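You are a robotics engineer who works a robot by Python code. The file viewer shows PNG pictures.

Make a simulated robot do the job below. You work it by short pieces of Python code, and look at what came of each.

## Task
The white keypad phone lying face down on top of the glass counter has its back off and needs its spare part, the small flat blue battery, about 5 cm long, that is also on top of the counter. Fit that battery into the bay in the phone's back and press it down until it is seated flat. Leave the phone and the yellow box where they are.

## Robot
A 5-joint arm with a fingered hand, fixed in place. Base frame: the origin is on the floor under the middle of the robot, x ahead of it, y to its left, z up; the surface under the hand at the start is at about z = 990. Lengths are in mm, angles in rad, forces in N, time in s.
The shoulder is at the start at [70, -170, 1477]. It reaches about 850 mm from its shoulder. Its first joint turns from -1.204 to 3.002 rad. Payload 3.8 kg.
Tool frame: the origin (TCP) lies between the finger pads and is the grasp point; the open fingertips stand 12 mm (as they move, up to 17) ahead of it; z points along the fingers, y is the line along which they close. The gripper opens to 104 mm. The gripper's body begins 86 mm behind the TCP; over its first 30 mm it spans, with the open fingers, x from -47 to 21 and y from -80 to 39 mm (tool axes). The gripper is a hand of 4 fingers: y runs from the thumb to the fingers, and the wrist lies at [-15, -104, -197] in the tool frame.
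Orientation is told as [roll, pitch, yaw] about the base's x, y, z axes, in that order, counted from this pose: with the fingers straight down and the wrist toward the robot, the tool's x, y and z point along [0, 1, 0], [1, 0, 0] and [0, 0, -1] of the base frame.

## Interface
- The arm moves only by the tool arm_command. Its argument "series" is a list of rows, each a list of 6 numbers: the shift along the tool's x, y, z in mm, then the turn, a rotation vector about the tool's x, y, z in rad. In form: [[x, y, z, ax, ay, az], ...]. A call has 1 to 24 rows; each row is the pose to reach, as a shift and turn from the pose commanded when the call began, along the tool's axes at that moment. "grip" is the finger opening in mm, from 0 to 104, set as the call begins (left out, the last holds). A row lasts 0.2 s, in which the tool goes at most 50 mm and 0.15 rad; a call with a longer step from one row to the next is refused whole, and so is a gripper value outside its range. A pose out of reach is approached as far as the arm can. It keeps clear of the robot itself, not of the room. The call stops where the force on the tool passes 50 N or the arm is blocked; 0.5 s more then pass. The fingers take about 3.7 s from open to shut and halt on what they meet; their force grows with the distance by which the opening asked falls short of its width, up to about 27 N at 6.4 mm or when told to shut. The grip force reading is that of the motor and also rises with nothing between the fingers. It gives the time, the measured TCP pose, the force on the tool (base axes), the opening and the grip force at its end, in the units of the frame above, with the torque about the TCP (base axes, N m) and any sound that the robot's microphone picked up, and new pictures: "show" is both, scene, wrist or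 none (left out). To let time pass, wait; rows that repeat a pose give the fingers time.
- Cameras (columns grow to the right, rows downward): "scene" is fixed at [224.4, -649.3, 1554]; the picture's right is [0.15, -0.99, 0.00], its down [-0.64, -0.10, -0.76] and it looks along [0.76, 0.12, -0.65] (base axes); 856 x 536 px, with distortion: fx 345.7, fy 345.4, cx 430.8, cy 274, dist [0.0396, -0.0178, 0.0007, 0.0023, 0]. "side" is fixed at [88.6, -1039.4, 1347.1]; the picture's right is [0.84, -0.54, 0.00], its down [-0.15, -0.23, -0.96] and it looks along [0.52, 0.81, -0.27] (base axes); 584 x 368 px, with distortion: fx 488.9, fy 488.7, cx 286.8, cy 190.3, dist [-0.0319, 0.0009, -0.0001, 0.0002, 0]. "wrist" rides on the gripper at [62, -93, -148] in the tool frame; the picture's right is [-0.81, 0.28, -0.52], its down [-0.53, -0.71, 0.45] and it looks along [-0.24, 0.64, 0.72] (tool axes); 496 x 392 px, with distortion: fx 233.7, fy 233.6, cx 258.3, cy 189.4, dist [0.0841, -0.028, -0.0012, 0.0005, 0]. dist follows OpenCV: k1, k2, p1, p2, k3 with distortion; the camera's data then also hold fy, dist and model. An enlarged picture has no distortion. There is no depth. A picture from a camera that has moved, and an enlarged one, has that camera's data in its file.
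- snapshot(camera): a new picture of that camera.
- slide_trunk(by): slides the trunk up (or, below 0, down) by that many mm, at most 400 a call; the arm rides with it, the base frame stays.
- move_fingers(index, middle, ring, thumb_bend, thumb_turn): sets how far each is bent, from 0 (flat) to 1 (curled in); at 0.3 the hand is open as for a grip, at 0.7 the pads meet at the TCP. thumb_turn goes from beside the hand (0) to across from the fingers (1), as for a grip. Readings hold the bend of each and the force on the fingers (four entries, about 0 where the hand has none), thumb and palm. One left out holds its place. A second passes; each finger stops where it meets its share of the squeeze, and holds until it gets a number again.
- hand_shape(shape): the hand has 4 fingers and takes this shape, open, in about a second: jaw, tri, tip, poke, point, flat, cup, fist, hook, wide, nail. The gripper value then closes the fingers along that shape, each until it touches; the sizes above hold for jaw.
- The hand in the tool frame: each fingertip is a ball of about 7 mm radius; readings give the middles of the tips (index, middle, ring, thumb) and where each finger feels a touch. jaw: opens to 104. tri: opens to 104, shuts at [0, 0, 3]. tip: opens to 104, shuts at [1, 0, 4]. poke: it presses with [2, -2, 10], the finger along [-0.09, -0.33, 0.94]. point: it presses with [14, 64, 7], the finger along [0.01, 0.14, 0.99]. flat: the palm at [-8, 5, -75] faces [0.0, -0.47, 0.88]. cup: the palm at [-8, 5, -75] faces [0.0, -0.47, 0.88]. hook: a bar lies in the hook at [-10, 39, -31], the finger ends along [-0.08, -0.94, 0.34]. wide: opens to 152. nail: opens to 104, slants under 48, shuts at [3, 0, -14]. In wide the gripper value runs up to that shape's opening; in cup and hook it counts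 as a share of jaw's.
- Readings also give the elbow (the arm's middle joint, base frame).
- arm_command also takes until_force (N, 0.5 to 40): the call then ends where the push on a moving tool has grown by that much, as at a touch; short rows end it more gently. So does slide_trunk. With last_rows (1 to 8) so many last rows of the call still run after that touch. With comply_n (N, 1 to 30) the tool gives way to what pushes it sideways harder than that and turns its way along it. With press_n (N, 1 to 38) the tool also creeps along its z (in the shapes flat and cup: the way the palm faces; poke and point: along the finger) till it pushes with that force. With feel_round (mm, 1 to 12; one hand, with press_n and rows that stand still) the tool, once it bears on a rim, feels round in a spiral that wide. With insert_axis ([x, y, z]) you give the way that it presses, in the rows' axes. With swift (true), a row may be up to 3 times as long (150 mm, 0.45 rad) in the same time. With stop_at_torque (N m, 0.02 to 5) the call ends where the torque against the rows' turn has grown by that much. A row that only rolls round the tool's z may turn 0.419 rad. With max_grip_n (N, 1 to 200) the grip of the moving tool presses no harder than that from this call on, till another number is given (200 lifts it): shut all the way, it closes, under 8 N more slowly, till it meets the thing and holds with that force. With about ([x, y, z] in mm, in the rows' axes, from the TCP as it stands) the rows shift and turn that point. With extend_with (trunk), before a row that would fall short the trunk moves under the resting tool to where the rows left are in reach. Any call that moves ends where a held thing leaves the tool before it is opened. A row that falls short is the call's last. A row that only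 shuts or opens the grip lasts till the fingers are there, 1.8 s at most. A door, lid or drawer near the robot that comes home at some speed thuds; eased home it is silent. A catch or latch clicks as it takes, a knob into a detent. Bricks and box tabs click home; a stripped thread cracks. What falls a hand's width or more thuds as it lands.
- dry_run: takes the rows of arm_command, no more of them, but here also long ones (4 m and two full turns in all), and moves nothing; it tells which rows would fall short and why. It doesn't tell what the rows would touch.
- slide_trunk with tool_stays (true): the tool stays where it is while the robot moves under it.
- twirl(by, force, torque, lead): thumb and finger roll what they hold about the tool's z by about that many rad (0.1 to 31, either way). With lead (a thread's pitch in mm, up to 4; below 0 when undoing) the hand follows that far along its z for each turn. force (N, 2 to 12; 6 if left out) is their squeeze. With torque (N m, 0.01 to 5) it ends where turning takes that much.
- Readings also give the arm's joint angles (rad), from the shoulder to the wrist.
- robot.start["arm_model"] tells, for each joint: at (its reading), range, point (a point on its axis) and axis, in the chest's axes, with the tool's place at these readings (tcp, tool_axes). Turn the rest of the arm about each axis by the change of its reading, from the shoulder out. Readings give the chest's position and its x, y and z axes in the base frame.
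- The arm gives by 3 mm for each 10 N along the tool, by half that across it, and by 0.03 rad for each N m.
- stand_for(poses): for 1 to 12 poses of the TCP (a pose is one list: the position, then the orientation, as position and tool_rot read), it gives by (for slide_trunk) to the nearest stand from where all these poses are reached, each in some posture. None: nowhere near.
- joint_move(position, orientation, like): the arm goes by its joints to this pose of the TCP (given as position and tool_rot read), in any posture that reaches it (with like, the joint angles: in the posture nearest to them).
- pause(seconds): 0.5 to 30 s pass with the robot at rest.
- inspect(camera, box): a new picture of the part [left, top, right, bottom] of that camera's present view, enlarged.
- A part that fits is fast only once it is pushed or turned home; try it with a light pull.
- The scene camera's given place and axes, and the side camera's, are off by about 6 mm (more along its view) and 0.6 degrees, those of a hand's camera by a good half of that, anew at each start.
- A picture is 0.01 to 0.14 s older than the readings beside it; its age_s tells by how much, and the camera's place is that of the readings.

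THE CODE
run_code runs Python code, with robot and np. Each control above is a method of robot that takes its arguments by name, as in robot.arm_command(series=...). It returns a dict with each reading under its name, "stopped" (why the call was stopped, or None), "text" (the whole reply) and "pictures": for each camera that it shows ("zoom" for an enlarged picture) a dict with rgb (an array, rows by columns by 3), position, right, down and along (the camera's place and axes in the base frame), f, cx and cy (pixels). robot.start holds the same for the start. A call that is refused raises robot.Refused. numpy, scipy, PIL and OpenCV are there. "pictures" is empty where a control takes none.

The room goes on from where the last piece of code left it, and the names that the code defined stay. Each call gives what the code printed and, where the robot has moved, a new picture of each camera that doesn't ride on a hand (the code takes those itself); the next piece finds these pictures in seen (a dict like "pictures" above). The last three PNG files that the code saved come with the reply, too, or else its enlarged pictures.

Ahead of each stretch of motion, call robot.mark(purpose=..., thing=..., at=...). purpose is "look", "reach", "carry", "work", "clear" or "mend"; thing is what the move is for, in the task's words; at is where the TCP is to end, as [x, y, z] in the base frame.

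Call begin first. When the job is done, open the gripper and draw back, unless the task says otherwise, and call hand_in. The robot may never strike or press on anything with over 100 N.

Request:
begin()

```text
The code runs in /workdir/runs/start0.
clock: 0.0
position: [501.7, -315.4, 1153.6]
tool_rot: [0.002, 0.0, 0.001]
wrist_force: [0.0, -0.7, -0.6]
moment: [0.03, 0.03, 0.02]
gripper_width: 103.4
grasp_force: 0.0
shape: jaw
bend: [0.3, 0.3, 0.3, 0.3, 0.97]
finger forces: [0.0, 0.0, 0.1, 0.0, 0.0, 0.0]
fingertips: [[5.4, 57.5, 2.4], [-11.2, 58.5, 4.6], [-28.2, 59.1, 0.3], [-0.6, -58.9, 1.8]]
joint angles: [-0.932, 2.464, 0.0, 2.012, 0.0, -0.447, 2.463]
elbow: [300.6, -383.9, 1611.1]
trunk travel left (down, up): [-929.0, 11.0]
chest position: [-6.4, -8.7, 1477.9]
chest axes: [[1.0, -0.0001, 0.0036], [0.0001, 1.0, 0.0058], [-0.0036, -0.0058, 1.0]]
at 0 s; pictures: scene, side
```

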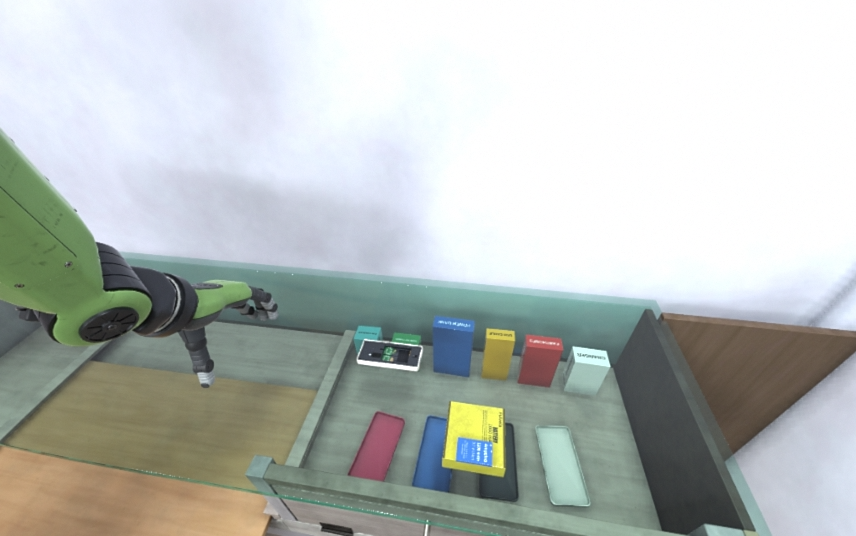

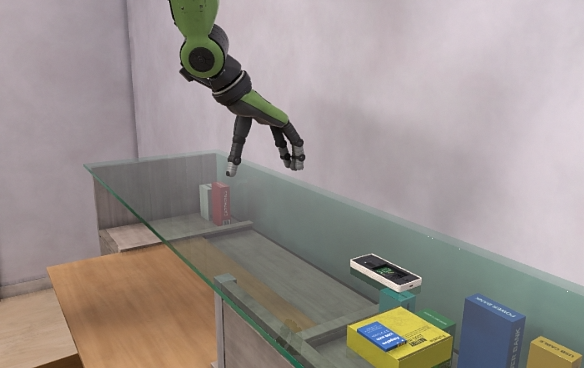

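```python
from PIL import Image
import cv2
print(robot.start.keys())
print(robot.start['arm_model'])
def save(p,name): Image.fromarray(np.asarray(p['rgb']).astype('uint8')).save(name)
z1=robot.inspect(camera='scene',box=[345,325,435,385])
z2=robot.inspect(camera='scene',box=[425,392,525,488])
z3=robot.inspect(camera='side',box=[335,240,465,368])
for i,z in enumerate([z1,z2,z3]):
    p=z['pictures']['zoom']; print({k:(v if k!='rgb' else v.shape) for k,v in p.items()}); save(p,f'z{i}.png')
print(z1['text'])
```

```text
dict_keys(['stopped', 'text', 'clock', 'position', 'tool_rot', 'wrist_force', 'moment', 'gripper_width', 'grasp_force', 'shape', 'bend', 'finger forces', 'fingertips', 'joint angles', 'elbow', 'trunk travel left (down, up)', 'chest position', 'chest axes', 'pictures', 'arm_model'])
{'at': [-0.93166, 2.46493, 0.0, 2.01202, 0.0, -0.4468, 2.46214], 'range': [[-1.15192, 2.96706], [-0.40143, 2.56563], [0.0, 0.0], [0.03491, 2.51327], [0.0, 0.0], [-2.00713, 2.00713], [-3.00197, 3.00197]], 'point': [[75.2, -91.8, -1.0], [75.2, -160.9, -0.6], [139.2, -224.4, 46.9], [305.9, -372.8, 134.0], [354.6, -365.8, 52.2], [406.4, -315.3, -126.4], [439.3, -315.7, -170.5]], 'axis': [[0.0, -1.0, 0.0058], [-0.5937, 0.0047, 0.8047], [0.0, 0.0, 0.0], [0.5038, 0.7819, 0.3672], [0.0, 0.0, 0.0], [0.5038, 0.7819, 0.3672], [0.5972, -0.0082, -0.802]], 'slides': [False, False, False, False, False, False, False], 'tcp': [509.7, -302.3, -324.4], 'tool_axes': [[-0.0002, 0.9999, -0.0104], [1.0, 0.0002, -0.0058], [-0.0058, -0.0104, -0.9999]]}
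{'position': array([ 224.4, -649.3, 1554. ]), 'right': array([ 0.1527, -0.9883,  0.    ]), 'down': array([-0.6375, -0.0985, -0.7641]), 'along': array([ 0.7552,  0.1167, -0.6451]), 'f': 3109.0, 'cx': 794.3, 'cy': -458.1, 'age_s': 0.028, 'rgb': (537, 856, 3)}
{'position': array([ 224.4, -649.3, 1554. ]), 'right': array([ 0.1527, -0.9883,  0.    ]), 'down': array([-0.6375, -0.0985, -0.7641]), 'along': array([ 0.7552,  0.1167, -0.6451]), 'f': 1969.2, 'cx': 179.2, 'cy': -667.1, 'age_s': 0.028, 'rgb': (537, 856, 3)}
{'position': array([   88.6, -1039.4,  1347.1]), 'right': array([ 0.8424, -0.5389,  0.    ]), 'down': array([-0.1456, -0.2276, -0.9628]), 'along': array([ 0.5189,  0.811 , -0.2702]), 'f': 1404.3, 'cx': -35.4, 'cy': -143.0, 'age_s': 0.024, 'rgb': (372, 584, 3)}
8.99 times; it has an f, cx and cy of its own
at 0 s; pictures: z0.png, z1.png, z2.png
```

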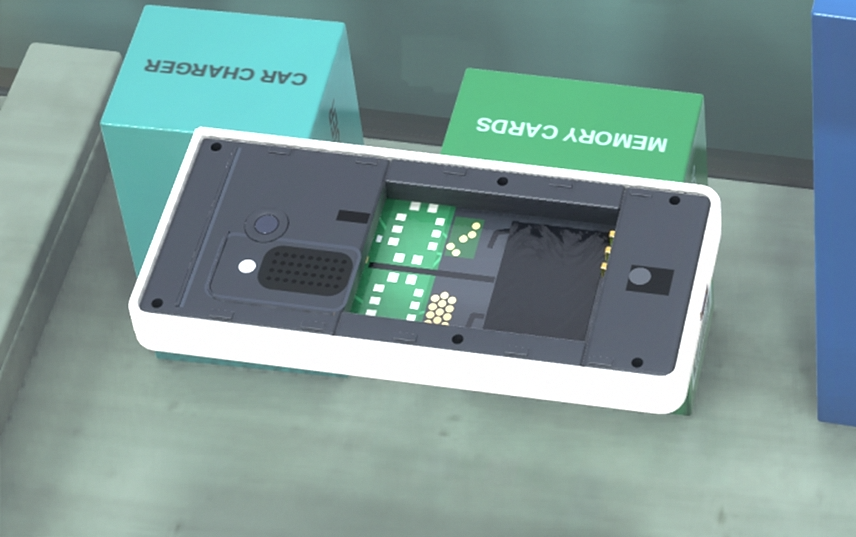

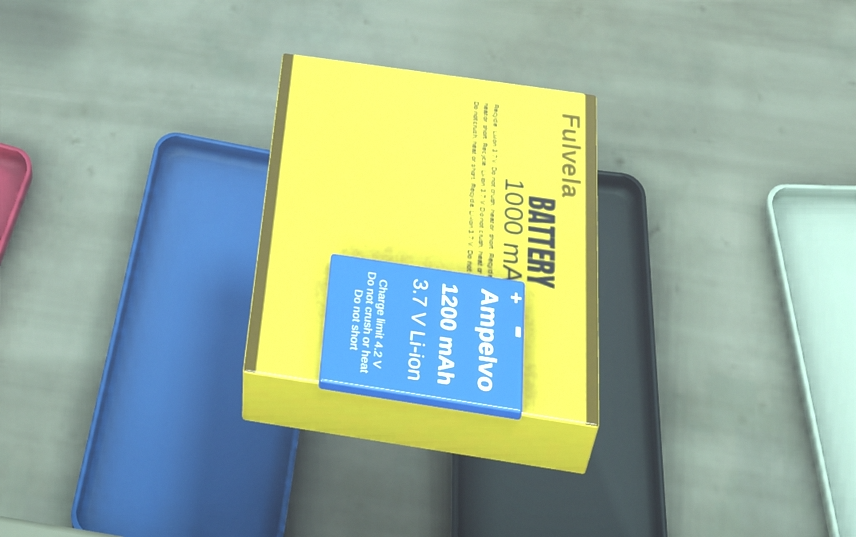

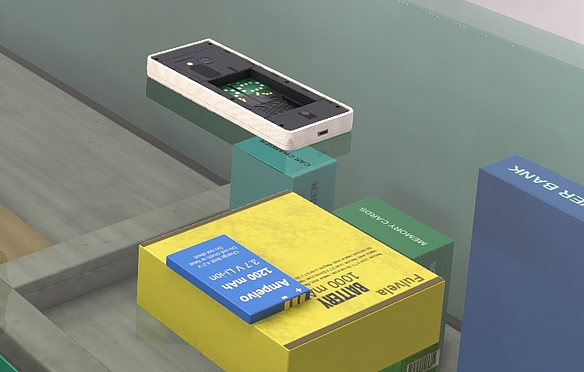

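```python
Z={}
Z['sc_ph']=z1['pictures']['zoom']; Z['sc_box']=z2['pictures']['zoom']; Z['sd_all']=z3['pictures']['zoom']
Z['sd_ph']=robot.inspect(camera='side',box=[345,247,427,299])['pictures']['zoom']
Z['sd_bat']=robot.inspect(camera='side',box=[348,315,416,358])['pictures']['zoom']
Z['sc_bat']=robot.inspect(camera='scene',box=[445,432,505,472])['pictures']['zoom']
for k in ['sd_ph','sd_bat','sc_bat']:
    p=Z[k]; print(k,p['f'],p['cx'],p['cy'],p['rgb'].shape)
    im=Image.fromarray(p['rgb'].astype('uint8')); 
    if k.startswith('sd'): im=im.resize((im.width*2,im.height*2),Image.BICUBIC)
    im.save(k+'.png')
```

```text
sd_ph 3460.1 -412.5 -401.3 (372, 584, 3)
sd_bat 4159.7 -522.2 -1064.1 (372, 584, 3)
sc_bat 4722.9 -166.7 -2137.4 (537, 856, 3)
at 0 s; pictures: sd_ph.png, sd_bat.png, sc_bat.png
```

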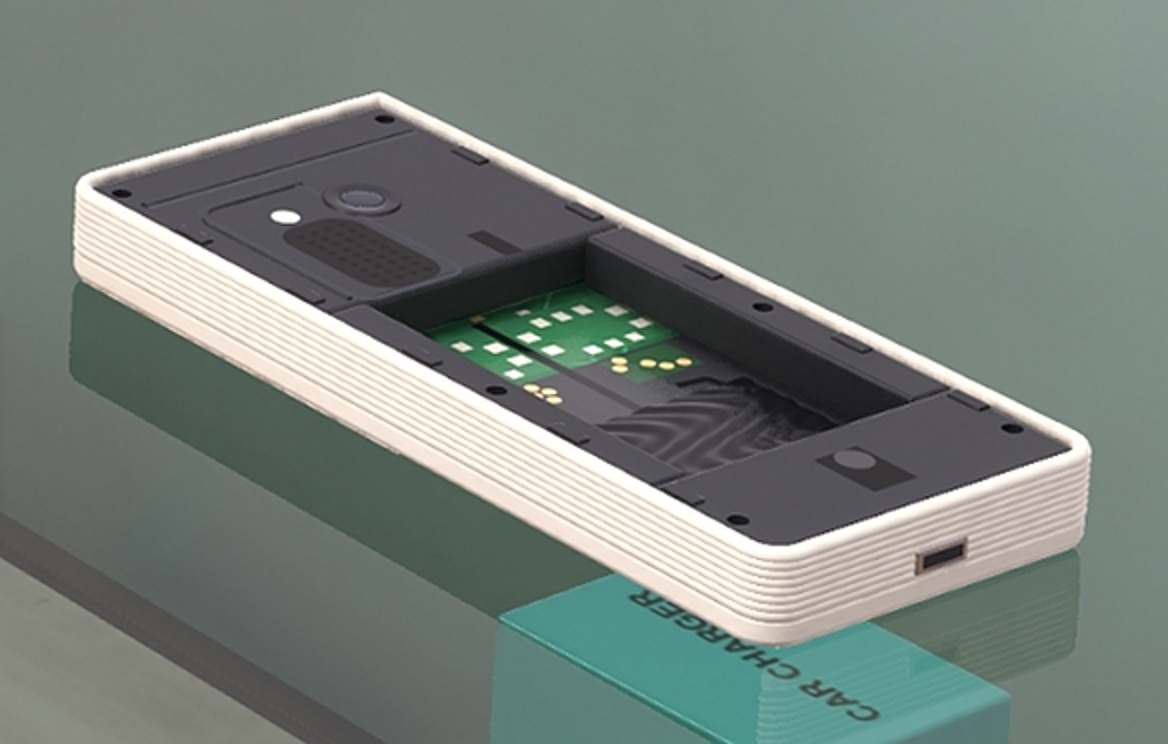

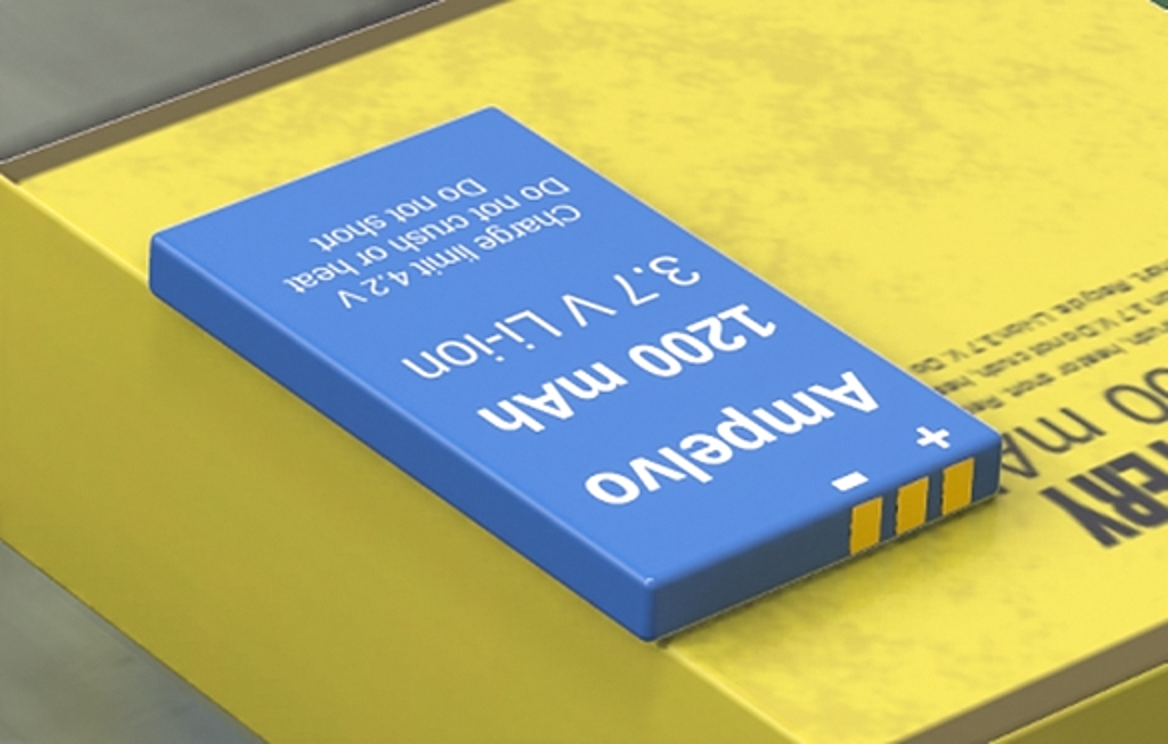

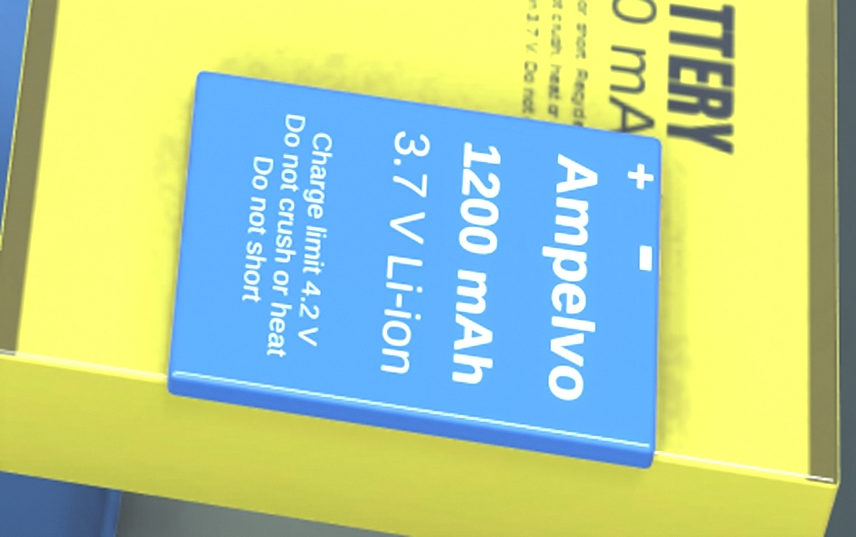

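```python
np.set_printoptions(precision=3,suppress=True,linewidth=160)
def ray(p,u,v):
    d=np.array(p['along'])+np.array(p['right'])*(u-p['cx'])/p['f']+np.array(p['down'])*(v-p['cy'])/p['f']
    return np.array(p['position'],float),d/np.linalg.norm(d)
def tri(rs):
    A=np.zeros((3,3));b=np.zeros(3)
    for o,d in rs:
        M=np.eye(3)-np.outer(d,d);A+=M;b+=M@o
    X=np.linalg.solve(A,b)
    return X,[float(np.linalg.norm(np.cross(X-o,d))) for o,d in rs]
def onz(p,u,v,z):
    o,d=ray(p,u,v);return o+d*(z-o[2])/d[2]
def proj(p,X):
    d=np.array(X,float)-np.array(p['position']);w=d@np.array(p['along'])
    return np.array([p['cx']+p['f']*(d@np.array(p['right']))/w,p['cy']+p['f']*(d@np.array(p['down']))/w])
bat_sc=[(199,70),(662,139),(653,448),(169,373)];bat_sd=[(495,105),(1002,436),(650,586),(149,238)]
scr_sc=[(216,146.5),(157,303),(502.5,181.5),(457.5,339),(675,200.5),(637,362.5)];scr_sd=[(384,119),(121,193),(762,307),(495,390),(1012,428),(738,520)]
bay_sc=[(386,182),(620,208),(585,341),(343,311)];bay_sd=[(587,241),(912,401),(692,474),(370,307)]
box_sc=[(283,53),(597,95),(599,426),(244,370)];box_sd=[(289,190),(445,279),(290,349),(139,246)]
def T(a,b,ka,kb,s=2):
    o=[]
    for (u,v),(u2,v2) in zip(a,b):
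        X,e=tri([ray(Z[ka],u,v),ray(Z[kb],(u2+.5)/s-.5,(v2+.5)/s-.5)]);print(X,np.round(e,2));o.append(X)
    print();return np.array(o)
B=T(bat_sc,bat_sd,'sc_bat','sd_bat');S=T(scr_sc,scr_sd,'sc_ph','sd_ph');Y=T(bay_sc,bay_sd,'sc_ph','sd_ph');BX=T(box_sc,box_sd,'sc_box','sd_all',1)
for Q in (B,Y,BX): print([np.linalg.norm(Q[i]-Q[(i+1)%4]).round(1) for i in range(4)],Q.mean(0))
w=robot.snapshot(camera='wrist')['pictures']['wrist'];save(w,'w0.png');print({k:v for k,v in w.items() if k!='rgb'})
```

```text
[ 468.015 -652.063 1032.22 ] [0.61 0.61]
[ 467.462 -702.311 1032.935] [1.07 1.07]
[ 435.615 -702.129 1032.778] [0.93 0.93]
[ 435.902 -651.934 1032.02 ] [0.64 0.64]

[ 638.433 -455.864 1008.57 ] [0.21 0.21]
[ 596.417 -455.841 1008.682] [0.09 0.09]
[ 638.173 -520.536 1008.808] [0.51 0.51]
[ 596.751 -520.472 1008.923] [0.44 0.44]
[ 638.442 -558.684 1009.095] [0.7 0.7]
[ 596.603 -558.505 1008.994] [0.56 0.56]

[ 634.756 -495.314 1008.24 ] [0.35 0.35]
[ 634.96  -547.182 1008.636] [0.73 0.73]
[ 600.973 -546.793 1008.285] [0.24 0.24]
[ 600.9   -494.885 1007.935] [0.14 0.14]

[ 526.117 -632.655 1026.571] [0.71 0.71]
[ 525.004 -721.701 1028.651] [1.43 1.43]
[ 436.751 -721.908 1028.949] [0.74 0.74]
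[ 437.568 -632.759 1026.493] [0.61 0.61]

[np.float64(50.3), np.float64(31.8), np.float64(50.2), np.float64(32.1)] [ 451.748 -677.109 1032.488]
[np.float64(51.9), np.float64(34.0), np.float64(51.9), np.float64(33.9)] [ 617.897 -521.043 1008.274]
[np.float64(89.1), np.float64(88.3), np.float64(89.2), np.float64(88.5)] [ 481.36  -677.256 1027.666]
{'position': array([ 407.5, -254.6, 1303.3]), 'right': array([ 0.275, -0.811,  0.517]), 'down': array([-0.713, -0.533, -0.457]), 'along': array([ 0.646, -0.243, -0.724]), 'f': 233.7, 'cx': 258.3, 'cy': 189.4, 'fy': 233.6, 'dist': array([ 0.084, -0.028, -0.001,  0.001,  0.   ]), 'model': 'radial', 'age_s': 0.02}
at 0 s; pictures: w0.png
```

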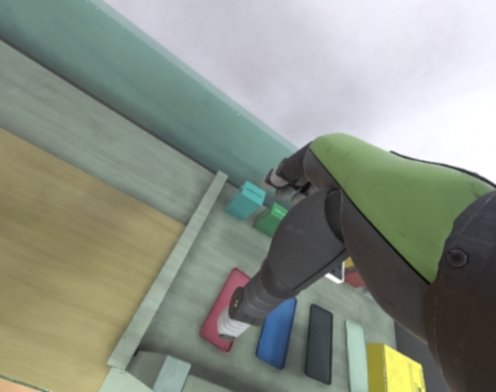

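```python
from scipy.spatial.transform import Rotation as Rot
from scipy.optimize import least_squares
AM=robot.start['arm_model']
R0=np.array([[0,1,0],[1,0,0],[0,0,-1.]]).T
def Rof(rpy): return Rot.from_euler('xyz',rpy).as_matrix()@R0
def rpyof(R): return Rot.from_matrix(R@R0.T).as_euler('xyz')
CP=np.array(robot.start['chest position']);CA=np.array(robot.start['chest axes']).T
def fk(q,dz=0,cp=None,ca=None):
    cp=CP if cp is None else cp; ca=CA if ca is None else ca
    R=np.eye(3);t=np.zeros(3)
    for i in range(7):
        a=np.array(AM['axis'][i]);
        if np.linalg.norm(a)<.5: continue
        p=np.array(AM['point'][i]);Ri=Rot.from_rotvec(a/np.linalg.norm(a)*(q[i]-AM['at'][i])).as_matrix()
        t=t+R@(p-Ri@p);R=R@Ri
    return cp+np.array([0,0,dz])+ca@(R@np.array(AM['tcp'])+t), ca@R@np.array(AM['tool_axes']).T
p,R=fk(AM['at']);print(p,rpyof(R))
idx=[0,1,3,5,6]
def ik6(P,R,q0=None,dz0=0):
    q0=np.array(AM['at']) if q0 is None else np.array(q0)
    def f(x):
        q=np.zeros(7);q[idx]=x[:5];p,r=fk(q,x[5]*100)
        return np.r_[p-P,200*Rot.from_matrix(r@R.T).as_rotvec()]
    s=least_squares(f,np.r_[q0[idx],dz0/100]);return s.x[:5],s.x[5]*100,np.linalg.norm(s.fun)
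for name,P in (('bat',[452,-677,1030]),('bay',[618,-521,1010])):
    for rpy in ([0,0,0],[.1,0,0],[-.1,0,0],[-.2,0,0],[-.3,0,0],[-.4,0,0],[0,.15,0],[0,-.15,0],[0,0,-1.57],[0,0,1.57]):
        print(name,rpy,ik6(np.array(P),Rof(rpy)))
    print(robot.stand_for(poses=[P+[0,0,0]])['text'])
```

```text
[ 504.438 -309.169 1153.582] [-0.005  0.002  0.   ]
bat [0, 0, 0] (array([-0.925,  1.912,  0.822,  0.749,  1.912]), np.float64(-187.72242082063028), np.float64(2.3778841449835677e-13))
bat [0.1, 0, 0] (array([-0.891,  1.948,  0.652,  1.005,  2.009]), np.float64(-248.26323691200508), np.float64(7.159246427046242e-14))
bat [-0.1, 0, 0] (array([-0.95 ,  1.897,  0.94 ,  0.546,  1.838]), np.float64(-151.87767372614618), np.float64(3.245264758302224e-13))
bat [-0.2, 0, 0] (array([-0.969,  1.891,  1.04 ,  0.363,  1.774]), np.float64(-127.68486008617255), np.float64(4.4829495450336263e-13))
bat [-0.3, 0, 0] (array([-0.983,  1.89 ,  1.127,  0.193,  1.716]), np.float64(-111.53920808036713), np.float64(3.473803635297232e-13))
bat [-0.4, 0, 0] (array([-0.994,  1.892,  1.206,  0.031,  1.66 ]), np.float64(-101.76872514225697), np.float64(4.2835906418674714e-11))
bat [0, 0.15, 0] (array([-1.075,  2.023,  0.667,  0.904,  2.023]), np.float64(-196.73767689409382), np.float64(2.3373109784621584e-13))
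bat [0, -0.15, 0] (array([-0.775,  1.789,  0.919,  0.652,  1.789]), np.float64(-184.19874927571328), np.float64(3.2413271100327954e-13))
bat [0, 0, -1.57] (array([-2.428,  2.358, -0.52 ,  1.069,  4.232]), np.float64(-33.04047279298676), np.float64(3.3389827673494246e-13))
bat [0, 0, 1.57] (array([-1.158,  2.132,  0.343,  1.709,  0.649]), np.float64(-273.1510813710379), np.float64(73.77820564197928))
by: None
bay [0, 0, 0] (array([-0.925,  2.358,  0.993,  0.578,  2.358]), np.float64(-290.3723016614192), np.float64(2.5560978281182043e-13))
bay [0.1, 0, 0] (array([-0.837,  2.405,  0.712,  0.974,  2.469]), np.float64(-413.775061954147), np.float64(0.6311687173147732))
bay [-0.1, 0, 0] (array([-1.005,  2.372,  1.086,  0.371,  2.315]), np.float64(-235.53259862601612), np.float64(3.2470128726317023e-13))
bay [-0.2, 0, 0] (array([-1.093,  2.402,  1.139,  0.195,  2.295]), np.float64(-191.63600495457155), np.float64(1.3730487321806072e-13))
bay [-0.3, 0, 0] (array([-1.199,  2.447,  1.158,  0.035,  2.299]), np.float64(-149.50749912815758), np.float64(1.3589889895189208e-12))
bay [-0.4, 0, 0] (array([-1.349,  2.51 ,  1.125, -0.109,  2.337]), np.float64(-99.96358356391684), np.float64(3.9544163288241525e-13))
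bay [0, 0.15, 0] (array([-1.075,  2.436,  0.762,  0.809,  2.436]), np.float64(-281.2916710085822), np.float64(3.898572540946176e-13))
bay [0, -0.15, 0] (array([-0.775,  2.277,  1.153,  0.418,  2.277]), np.float64(-317.0610117383699), np.float64(1.4252795826820502e-11))
bay [0, 0, -1.57] (array([-2.191,  2.572, -0.669,  1.315,  4.245]), np.float64(-131.42646929012474), np.float64(58.66966002488905))
bay [0, 0, 1.57] (array([-0.996,  2.474,  0.63 ,  1.458,  0.99 ]), np.float64(-351.92212292962756), np.float64(91.6168300750168))
by: None
at 0 s; pictures: scene, side
```

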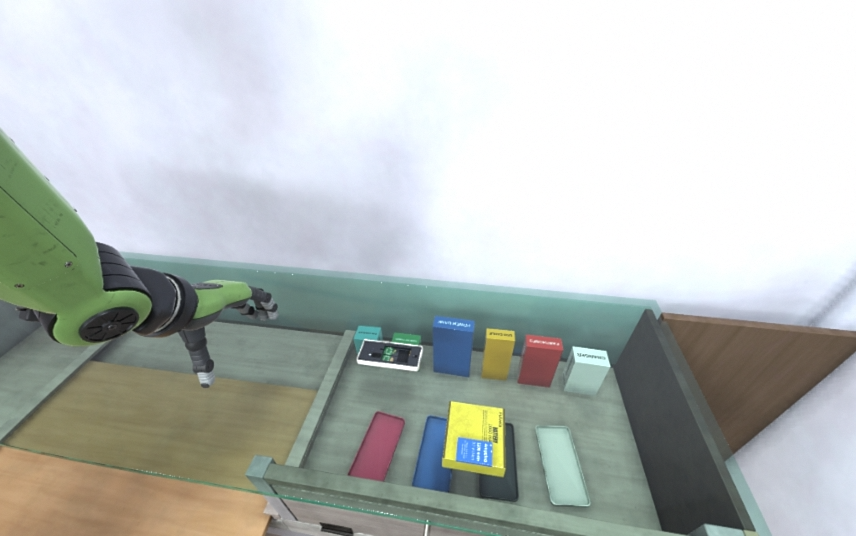

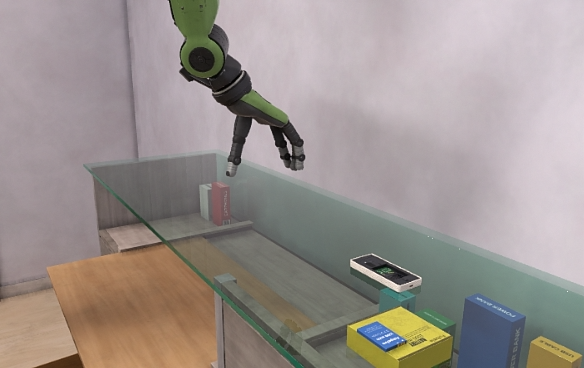

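```python
cur=robot.start
CMD_P=np.array(cur['position'],float);CMD_R=Rof(cur['tool_rot'])
def row(P,R,P0=None,Rr=None):
    P0=CMD_P if P0 is None else P0;Rr=CMD_R if Rr is None else Rr
    return list(np.r_[Rr.T@(np.array(P,float)-P0),Rot.from_matrix(Rr.T@R).as_rotvec()])
for P in ([452,-677,1100],[452,-677,1030],[618,-521,1010],[502,-345,1153],[502,-400,1153],[502,-315,1100]):
    r=robot.dry_run(series=[row(P,Rof([0,0,0]))]);print(P,{k:v for k,v in r.items() if k not in('pictures',)})
rows=[row(CMD_P+(np.array([452,-677,1080])-CMD_P)*(i+1)/12,Rof([0,0,0])) for i in range(12)]
print(robot.dry_run(series=rows)['text'])
for i in range(13):
    P=CMD_P+(np.array([452,-677,1080])-CMD_P)*(i)/12; print(P,ik6(P+np.array([2.7,6.2,0]),Rof([0,0,0]))[:2])
```

```text
[452, -677, 1100] {'stopped': None, 'text': "would fall short: row 1 (row 1: the arm can't take that pose from this posture; short by 346.0 mm and 0.0 rad; no clear posture reaches the last pose from here; with extend_with the robot looks for a place from which the rows are in reach)\nfingertips at the last pose, as now bent (base frame): [[511.0, -670.0, 1097.0], [512.0, -687.0, 1096.0], [512.0, -704.0, 1100.0], [394.0, -676.0, 1098.0]]", 'would fall short': "row 1 (row 1: the arm can't take that pose from this posture; short by 346.0 mm and 0.0 rad; no clear posture reaches the last pose from here; with extend_with the robot looks for a place from which the rows are in reach)", 'fingertips at the last pose, as now bent (base frame)': [[511.0, -670.0, 1097.0], [512.0, -687.0, 1096.0], [512.0, -704.0, 1100.0], [394.0, -676.0, 1098.0]]}
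[452, -677, 1030] {'stopped': None, 'text': "would fall short: row 1 (row 1: the arm can't take that pose from this posture; short by 291.0 mm and 0.0 rad; no clear posture reaches the last pose from here; with extend_with the robot looks for a place from which the rows are in reach)\nfingertips at the last pose, as now bent (base frame): [[511.0, -670.0, 1027.0], [512.0, -687.0, 1026.0], [512.0, -704.0, 1030.0], [394.0, -676.0, 1028.0]]", 'would fall short': "row 1 (row 1: the arm can't take that pose from this posture; short by 291.0 mm and 0.0 rad; no clear posture reaches the last pose from here; with extend_with the robot looks for a place from which the rows are in reach)", 'fingertips at the last pose, as now bent (base frame)': [[511.0, -670.0, 1027.0], [512.0, -687.0, 1026.0], [512.0, -704.0, 1030.0], [394.0, -676.0, 1028.0]]}
[618, -521, 1010] {'stopped': None, 'text': "would fall short: row 1 (row 1: the arm can't take that pose from this posture; short by 265.0 mm and 0.0 rad; no clear posture reaches the last pose from here; with extend_with the robot looks for a place from which the rows are in reach)\nfingertips at the last pose, as now bent (base frame): [[677.0, -514.0, 1007.0], [678.0, -531.0, 1006.0], [678.0, -548.0, 1010.0], [560.0, -520.0, 1008.0]]", 'would fall short': "row 1 (row 1: the arm can't take that pose from this posture; short by 265.0 mm and 0.0 rad; no clear posture reaches the last pose from here; with extend_with the robot looks for a place from which the rows are in reach)", 'fingertips at the last pose, as now bent (base frame)': [[677.0, -514.0, 1007.0], [678.0, -531.0, 1006.0], [678.0, -548.0, 1010.0], [560.0, -520.0, 1008.0]]}
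[502, -345, 1153] {'stopped': None, 'text': "would fall short: row 1 (row 1: the arm can't take that pose from this posture; short by 11.0 mm and 0.0 rad; no clear posture reaches the last pose from here; with extend_with the robot looks for a place from which the rows are in reach)\nfingertips at the last pose, as now bent (base frame): [[561.0, -338.0, 1150.0], [562.0, -355.0, 1149.0], [562.0, -372.0, 1153.0], [444.0, -344.0, 1151.0]]", 'would fall short': "row 1 (row 1: the arm can't take that pose from this posture; short by 11.0 mm and 0.0 rad; no clear posture reaches the last pose from here; with extend_with the robot looks for a place from which the rows are in reach)", 'fingertips at the last pose, as now bent (base frame)': [[561.0, -338.0, 1150.0], [562.0, -355.0, 1149.0], [562.0, -372.0, 1153.0], [444.0, -344.0, 1151.0]]}
[502, -400, 1153] {'stopped': None, 'text': "would fall short: row 1 (row 1: the arm can't take that pose from this posture; short by 64.0 mm and 0.0 rad; no clear posture reaches the last pose from here; it does with the tool turned by [0.0, -0.524, 0.0] rad about the base axes; with extend_with the robot looks for a place from which the rows are in reach)\nfingertips at the last pose, as now bent (base frame): [[561.0, -393.0, 1150.0], [562.0, -410.0, 1149.0], [562.0, -427.0, 1153.0], [444.0, -399.0, 1151.0]]", 'would fall short': "row 1 (row 1: the arm can't take that pose from this posture; short by 64.0 mm and 0.0 rad; no clear posture reaches the last pose from here; it does with the tool turned by [0.0, -0.524, 0.0] rad about the base axes; with extend_with the robot looks for a place from which the rows are in reach)", 'fingertips at the last pose, as now bent (base frame)': [[561.0, -393.0, 1150.0], [562.0, -410.0, 1149.0], [562.0,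 -427.0, 1153.0], [444.0, -399.0, 1151.0]]}
[502, -315, 1100] {'stopped': None, 'text': "would fall short: row 1 (row 1: the arm can't take that pose from this posture; short by 50.0 mm and 0.0 rad; the last pose is in reach with the trunk moved by -50.0 mm; with extend_with the robot looks for a place from which the rows are in reach)\nfingertips at the last pose, as now bent (base frame): [[561.0, -308.0, 1097.0], [562.0, -325.0, 1096.0], [562.0, -342.0, 1100.0], [444.0, -314.0, 1098.0]]", 'would fall short': "row 1 (row 1: the arm can't take that pose from this posture; short by 50.0 mm and 0.0 rad; the last pose is in reach with the trunk moved by -50.0 mm; with extend_with the robot looks for a place from which the rows are in reach)", 'fingertips at the last pose, as now bent (base frame)': [[561.0, -308.0, 1097.0], [562.0, -325.0, 1096.0], [562.0, -342.0, 1100.0], [444.0, -314.0, 1098.0]]}
would fall short: row 2, 3, 4, 7, 8, 9, 10, 11, 12 (row 2: the arm can't take that pose from this posture; short by 21.0 mm and 0.0 rad; no clear posture reaches the last pose from here; with extend_with the robot looks for a place from which the rows are in reach)
fingertips at the last pose, as now bent (base frame): [[511.0, -670.0, 1077.0], [512.0, -687.0, 1076.0], [512.0, -704.0, 1080.0], [394.0, -676.0, 1078.0]]
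[ 501.7 -315.4 1153.6] (array([-0.925,  2.458,  2.014, -0.443,  2.458]), np.float64(-1.7693469737334475))
[ 497.558 -345.533 1147.467] (array([-0.925,  2.347,  1.963, -0.392,  2.347]), np.float64(0.8912474617697863))
[ 493.417 -375.667 1141.333] (array([-0.925,  2.248,  1.901, -0.33 ,  2.248]), np.float64(3.4376302626534807))
[ 489.275 -405.8   1135.2  ] (array([-0.925,  2.163,  1.832, -0.261,  2.163]), np.float64(5.167451065786521))
[ 485.133 -435.933 1129.067] (array([-0.925,  2.091,  1.754, -0.183,  2.091]), np.float64(5.40032991989818))
[ 480.992 -466.067 1122.933] (array([-0.925,  2.032,  1.671, -0.1  ,  2.032]), np.float64(3.511720215082638))
[ 476.85 -496.2  1116.8 ] (array([-0.925,  1.985,  1.581, -0.01 ,  1.985]), np.float64(-1.0671277188540587))
[ 472.708 -526.333 1110.667] (array([-0.925,  1.949,  1.486,  0.085,  1.949]), np.float64(-8.88318907274485))
[ 468.567 -556.467 1104.533] (array([-0.925,  1.922,  1.384,  0.187,  1.922]), np.float64(-20.529757194534614))
[ 464.425 -586.6   1098.4  ] (array([-0.925,  1.905,  1.275,  0.296,  1.905]), np.float64(-36.7627344599922))
[ 460.283 -616.733 1092.267] (array([-0.925,  1.897,  1.155,  0.416,  1.897]), np.float64(-58.721606527088724))
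[ 456.142 -646.867 1086.133] (array([-0.925,  1.898,  1.02 ,  0.551,  1.898]), np.float64(-88.45629928512044))
[ 452. -677. 1080.] (array([-0.925,  1.912,  0.856,  0.715,  1.912]), np.float64(-130.69931002957028))
at 0 s; pictures: scene, side
```

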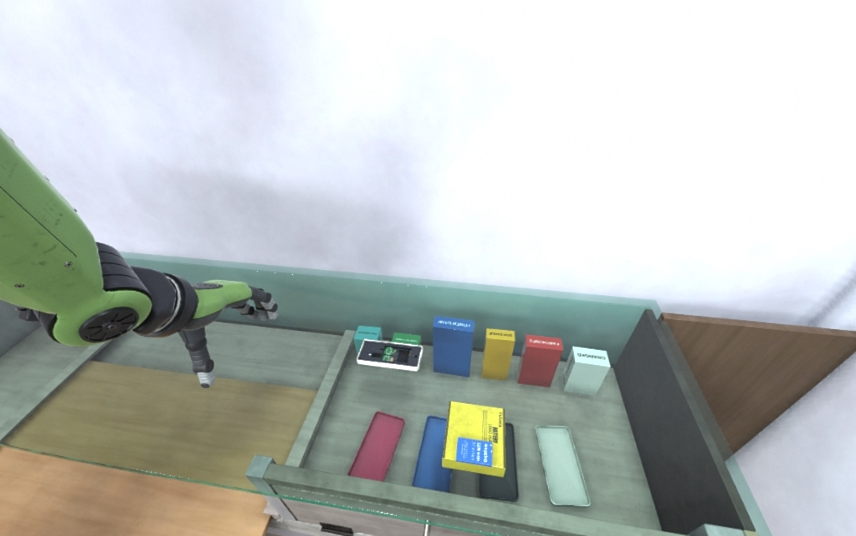

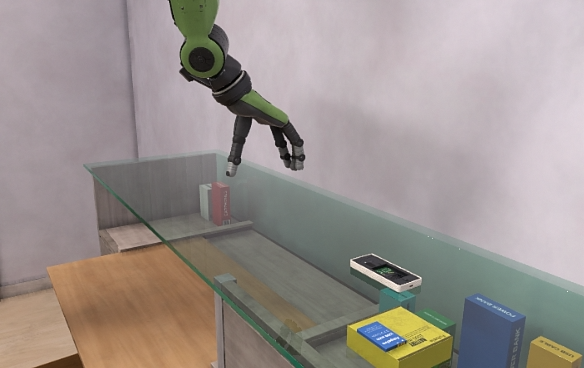

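```python
Z['sc_bay']=robot.inspect(camera='scene',box=[378,338,418,368])['pictures']['zoom'];save(Z['sc_bay'],'a.png')
# model tied to the last reading
class Model:
    def __init__(s,r):
        s.q=np.array(r['joint angles'],float);s.dz=r['chest position'][2]-CP[2]
        p,R=fk(s.q,s.dz);s.Rt=np.array(r['chest axes']).T
        U,_,V=np.linalg.svd(s.Rt);s.Rt=U@V
        s.t=np.array(r['position'])-s.Rt@p; s.Rc=(s.Rt@R).T@Rof(r['tool_rot'])
    def fk(s,q,dz=0):
        p,R=fk(q,s.dz+dz);return s.Rt@p+s.t,s.Rt@R@s.Rc
    def ik(s,P,R):
        def f(x):
            q=np.zeros(7);q[idx]=x[:5];p,r=s.fk(q,x[5]*100)
            return np.r_[p-P,200*Rot.from_matrix(r@R.T).as_rotvec()]
        o=least_squares(f,np.r_[s.q[idx],0]);return o.x[:5],o.x[5]*100
    def zon(s,x,y,R):
        q,dz=s.ik(np.array([x,y,1100.]),R);return 1100-dz
M=Model(cur);print(Rot.from_matrix(M.Rc).as_rotvec())
def smooth(n):
    t=np.arange(1,n+1)/n;return t*t*(3-2*t)
Rg=Rof([0,0,0]);tgt=np.array([452,-680.])
path=[]
for s in smooth(14):
    xy=CMD_P[:2]+(tgt-CMD_P[:2])*s;path.append(np.r_[xy,M.zon(*xy,Rg)])
print(np.array(path))
print(robot.dry_run(series=[row(P,Rg) for P in path])['text'])
for d in (-8,-5,-3,3,5,8):
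    pp=[P+np.array([0,0,d*(i+1)/14]) for i,P in enumerate(path)]
    print(d,robot.dry_run(series=[row(P,Rg) for P in pp])['text'].split('\n')[0][:150])
```

```text
[ 0.001 -0.    -0.003]
[[ 500.976 -320.715 1151.316]
 [ 498.947 -335.597 1147.177]
 [ 495.832 -358.45  1140.711]
 [ 491.847 -387.682 1132.716]
 [ 487.21  -421.697 1124.628]
 [ 482.139 -458.901 1118.37 ]
 [ 476.85  -497.7   1115.908]
 [ 471.561 -536.499 1118.778]
 [ 466.49  -573.703 1127.772]
 [ 461.853 -607.718 1142.787]
 [ 457.868 -636.95  1162.632]
 [ 454.753 -659.803 1184.56 ]
 [ 452.724 -674.685 1203.39 ]
 [ 452.    -680.    1211.362]]
every row is in reach
fingertips at the last pose, as now bent (base frame): [[511.0, -673.0, 1209.0], [512.0, -690.0, 1208.0], [512.0, -707.0, 1212.0], [394.0, -678.0, 1210.0]]
-8 would fall short: row 5, 6, 7, 8, 9, 10, 11, 12, 13, 14 (row 5: the arm can't take that pose from this posture; short by 12.0 mm and 0.0 rad; no clear
-5 would fall short: row 5, 6, 7, 9, 10, 11, 12, 13 (row 5: the arm can't take that pose from this posture; short by 12.0 mm and 0.0 rad; no clear postur
-3 would fall short: row 6, 7, 10, 11, 12, 13 (row 6: the arm can't take that pose from this posture; short by 19.0 mm and 0.0 rad; no clear posture reac
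3 every row is in reach
5 every row is in reach
8 would fall short: row 9, 10, 11, 12, 13, 14 (row 9: the arm can't take that pose from this posture; short by 39.0 mm and 0.0 rad; another posture of t
at 0 s; pictures: scene, side, a.png
```

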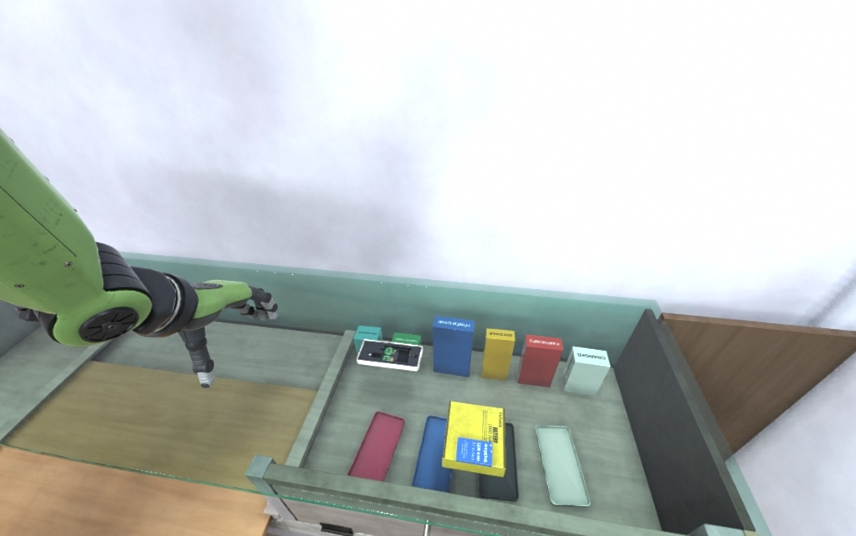

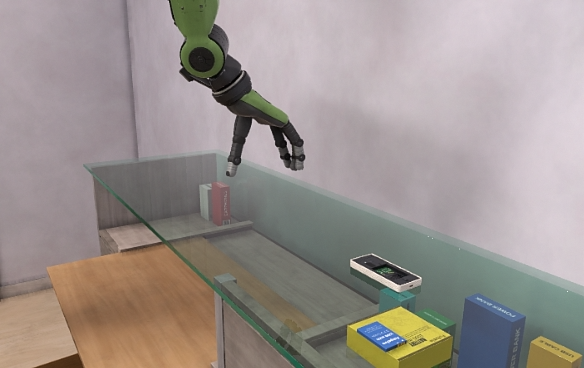

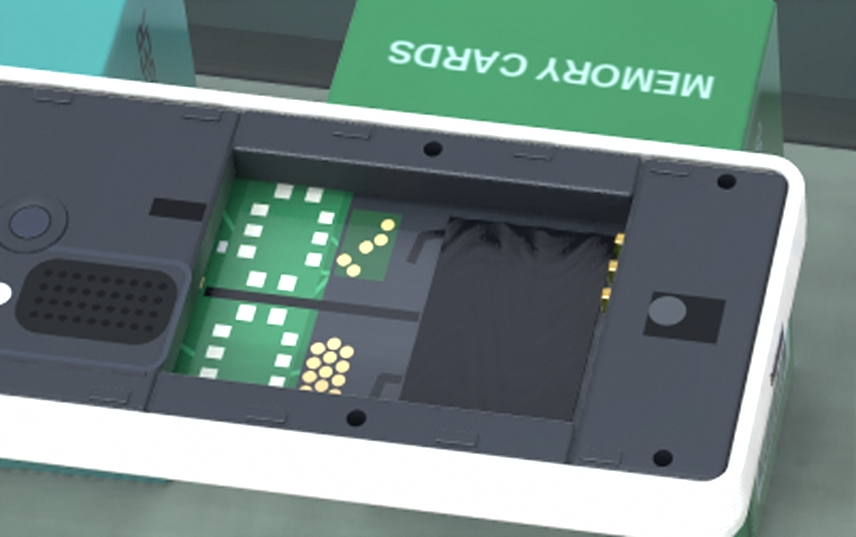

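```python
LOG=[cur];PICS=[]
def show(r):
    global cur
    cur=r;LOG.append(r);print(r['text'])
def zoom(cam,X,half,name=None,up=1):
    s=robot.snapshot(camera=cam)['pictures'][cam]
    d=np.array(X,float)-s['position'];c=np.array([[d@s['right'],d@s['down'],d@s['along']]])
    K=np.array([[s['f'],0,s['cx']],[0,s.get('fy',s['f']),s['cy']],[0,0,1]])
    u,v=cv2.projectPoints(c,np.zeros(3),np.zeros(3),K,np.array(s['dist'],float))[0].ravel()
    H,W=s['rgb'].shape[:2];hw=half*s['f']/c[0,2];hh=hw*H/W
    box=[int(max(0,u-hw)),int(max(0,v-hh)),int(min(W,u+hw+1)),int(min(H,v+hh+1))]
    p=robot.inspect(camera=cam,box=box)['pictures']['zoom']
    if name:
        im=Image.fromarray(p['rgb'].astype('uint8'))
        if up>1: im=im.resize((im.width*up,im.height*up),Image.BICUBIC)
        im.save(name)
    return p
robot.mark(purpose='reach',thing='the small flat blue battery',at=[452,-678,1031])
show(robot.hand_shape(shape='nail'))
P=np.array(cur['position'])
Z['n0_sd']=zoom('side',P+[0,0,15],95,'a.png',2);Z['n0_sc']=zoom('scene',P+[0,0,15],130,'b.png');Z['n0_w']=zoom('wrist',P,95,'c.png',2)
```

```text
clock: 0.9
position: [501.7, -315.6, 1153.6]
tool_rot: [0.002, 0.0, 0.001]
wrist_force: [-0.4, 0.0, 0.6]
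moment: [-0.01, 0.02, -0.03]
gripper_width: 103.4
grasp_force: 0.1
shape: nail
bend: [0.31, 0.9, 0.92, 0.3, 0.97]
finger forces: [0.0, 0.0, 0.0, 0.1, 0.0, 0.1]
fingertips: [[-0.1, 58.6, 3.1], [-9.9, -4.5, -42.1], [-25.3, -7.1, -49.8], [-0.6, -58.9, 1.8]]
joint angles: [-0.932, 2.464, 0.0, 2.012, 0.0, -0.447, 2.463]
elbow: [300.6, -383.9, 1611.1]
trunk travel left (down, up): [-929.0, 11.0]
chest position: [-6.4, -8.7, 1477.9]
chest axes: [[1.0, -0.0001, 0.0036], [0.0001, 1.0, 0.0058], [-0.0036, -0.0058, 1.0]]
at 1 s; pictures: scene, side, a.png, b.png, c.png
```

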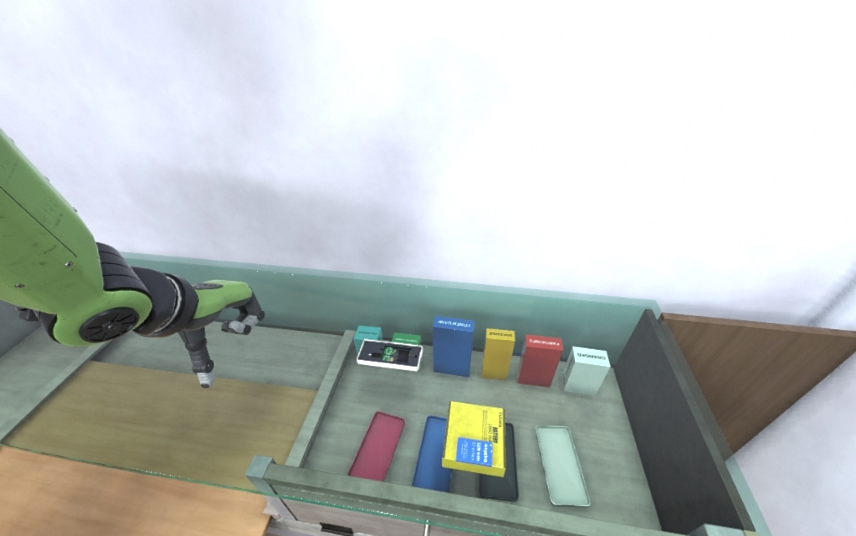

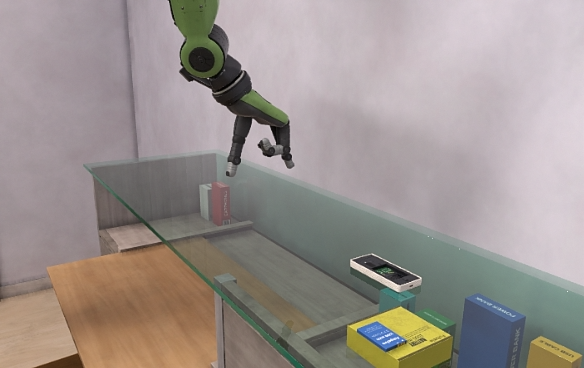

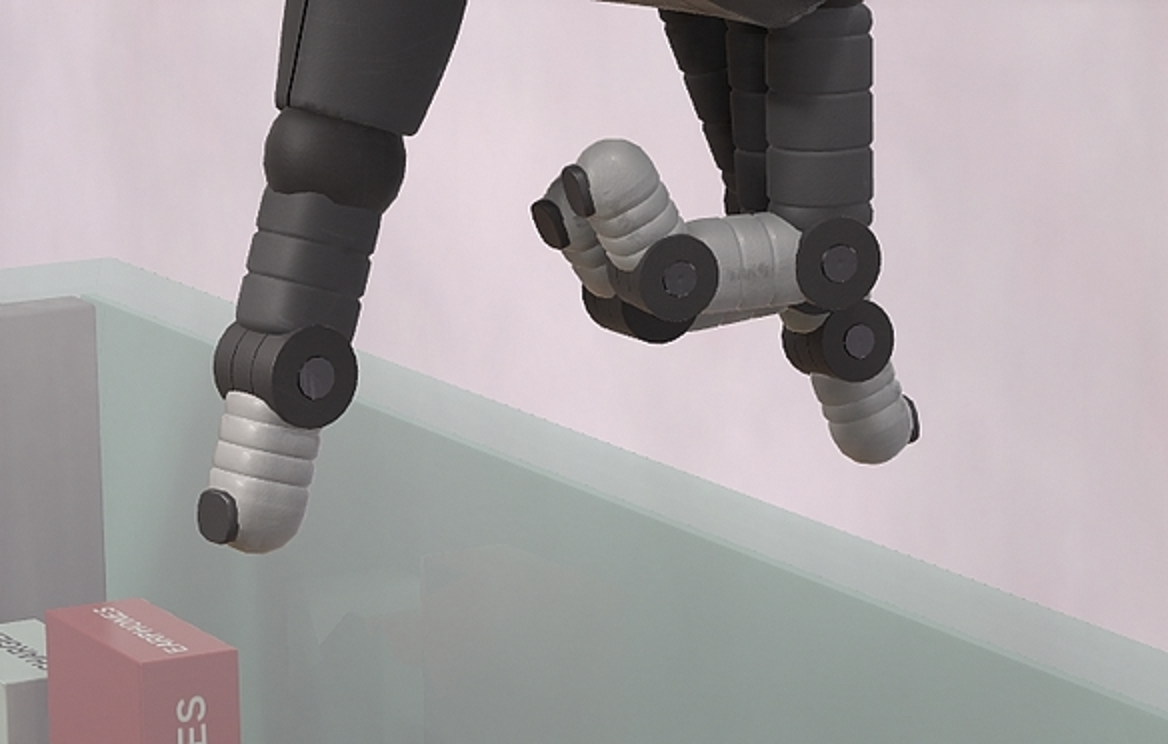

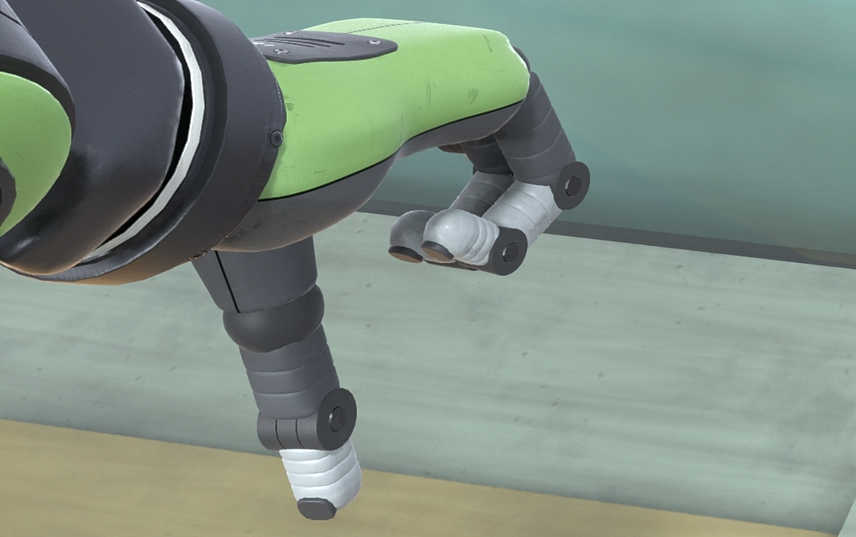

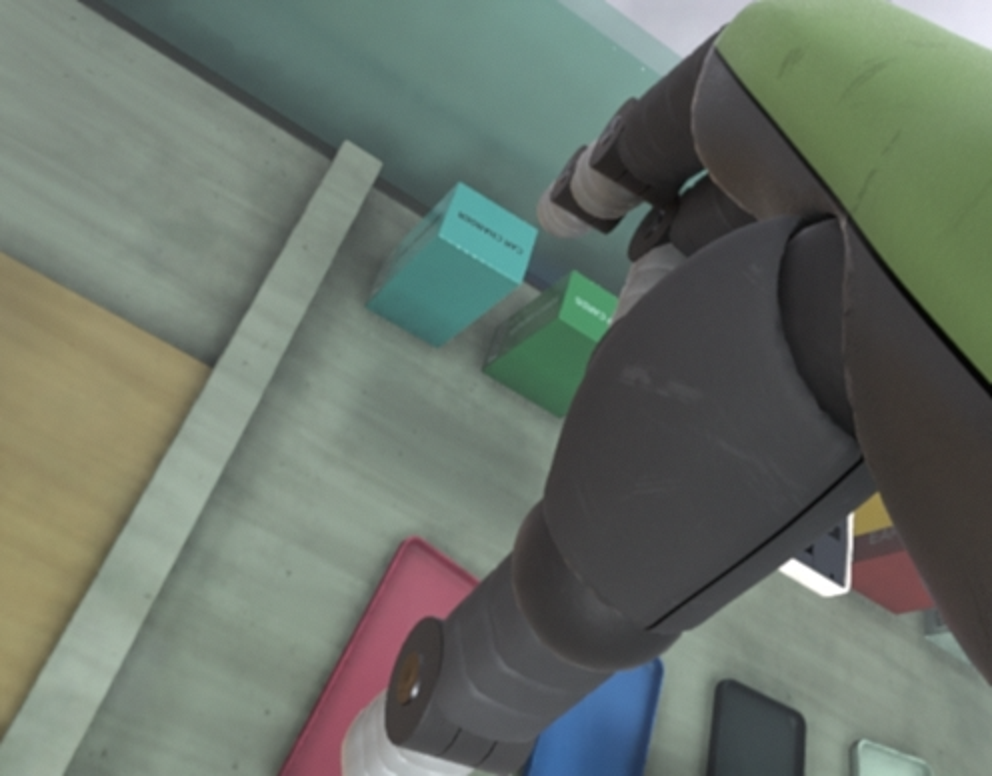

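```python
def tips(r): return np.array(r['position'])+np.array(r['fingertips'])@Rof(r['tool_rot']).T
def overlay(p,name,up=1,balls=(),polys=(),pts=(),rad=7):
    im=cv2.resize(p['rgb'].astype('uint8'),None,fx=up,fy=up,interpolation=cv2.INTER_CUBIC)
    P16=lambda X:tuple(int(round(c*16)) for c in (proj(p,X)+.5)*up-.5)
    for X in balls:
        w=(X-p['position'])@p['along'];cv2.circle(im,P16(X),int(rad*p['f']/w*up*16),(255,0,0),1,cv2.LINE_AA,4)
    for Q in polys:
        for i in range(len(Q)): cv2.line(im,P16(Q[i]),P16(Q[(i+1)%len(Q)]),(255,0,0),1,cv2.LINE_AA,4)
    for X in pts: cv2.circle(im,P16(X),40,(255,0,255),1,cv2.LINE_AA,4)
    Image.fromarray(im).save(name)
N0=cur
for k,n,u in (('n0_sd','a.png',2),('n0_sc','b.png',1),('n0_w','c.png',2)):
    overlay(Z[k],n,u,balls=tips(cur));print(k,[((proj(Z[k],X)+.5)*u-.5).round(1) for X in tips(cur)],Z[k]['f']*u)
print(tips(cur))
```

```text
n0_sd [array([883. , 435.6]), array([590.5, 221.3]), array([624.3, 190.1]), array([270.2, 516.3])] 5139.4
n0_sc [array([547.4, 171.1]), array([414.1, 223.4]), array([448. , 218.3]), array([328.7, 464.7])] 1621.2
n0_w [array([560.4, 190.1]), array([673.6, 362.8]), array([778.7, 408.2]), array([385.6, 719.4])] 961.0
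[[ 560.3   -315.635 1150.5  ]
 [ 497.21  -325.589 1195.68 ]
 [ 494.625 -341.007 1203.349]
 [ 442.801 -316.255 1151.799]]
at 1 s; pictures: a.png, b.png, c.png
```

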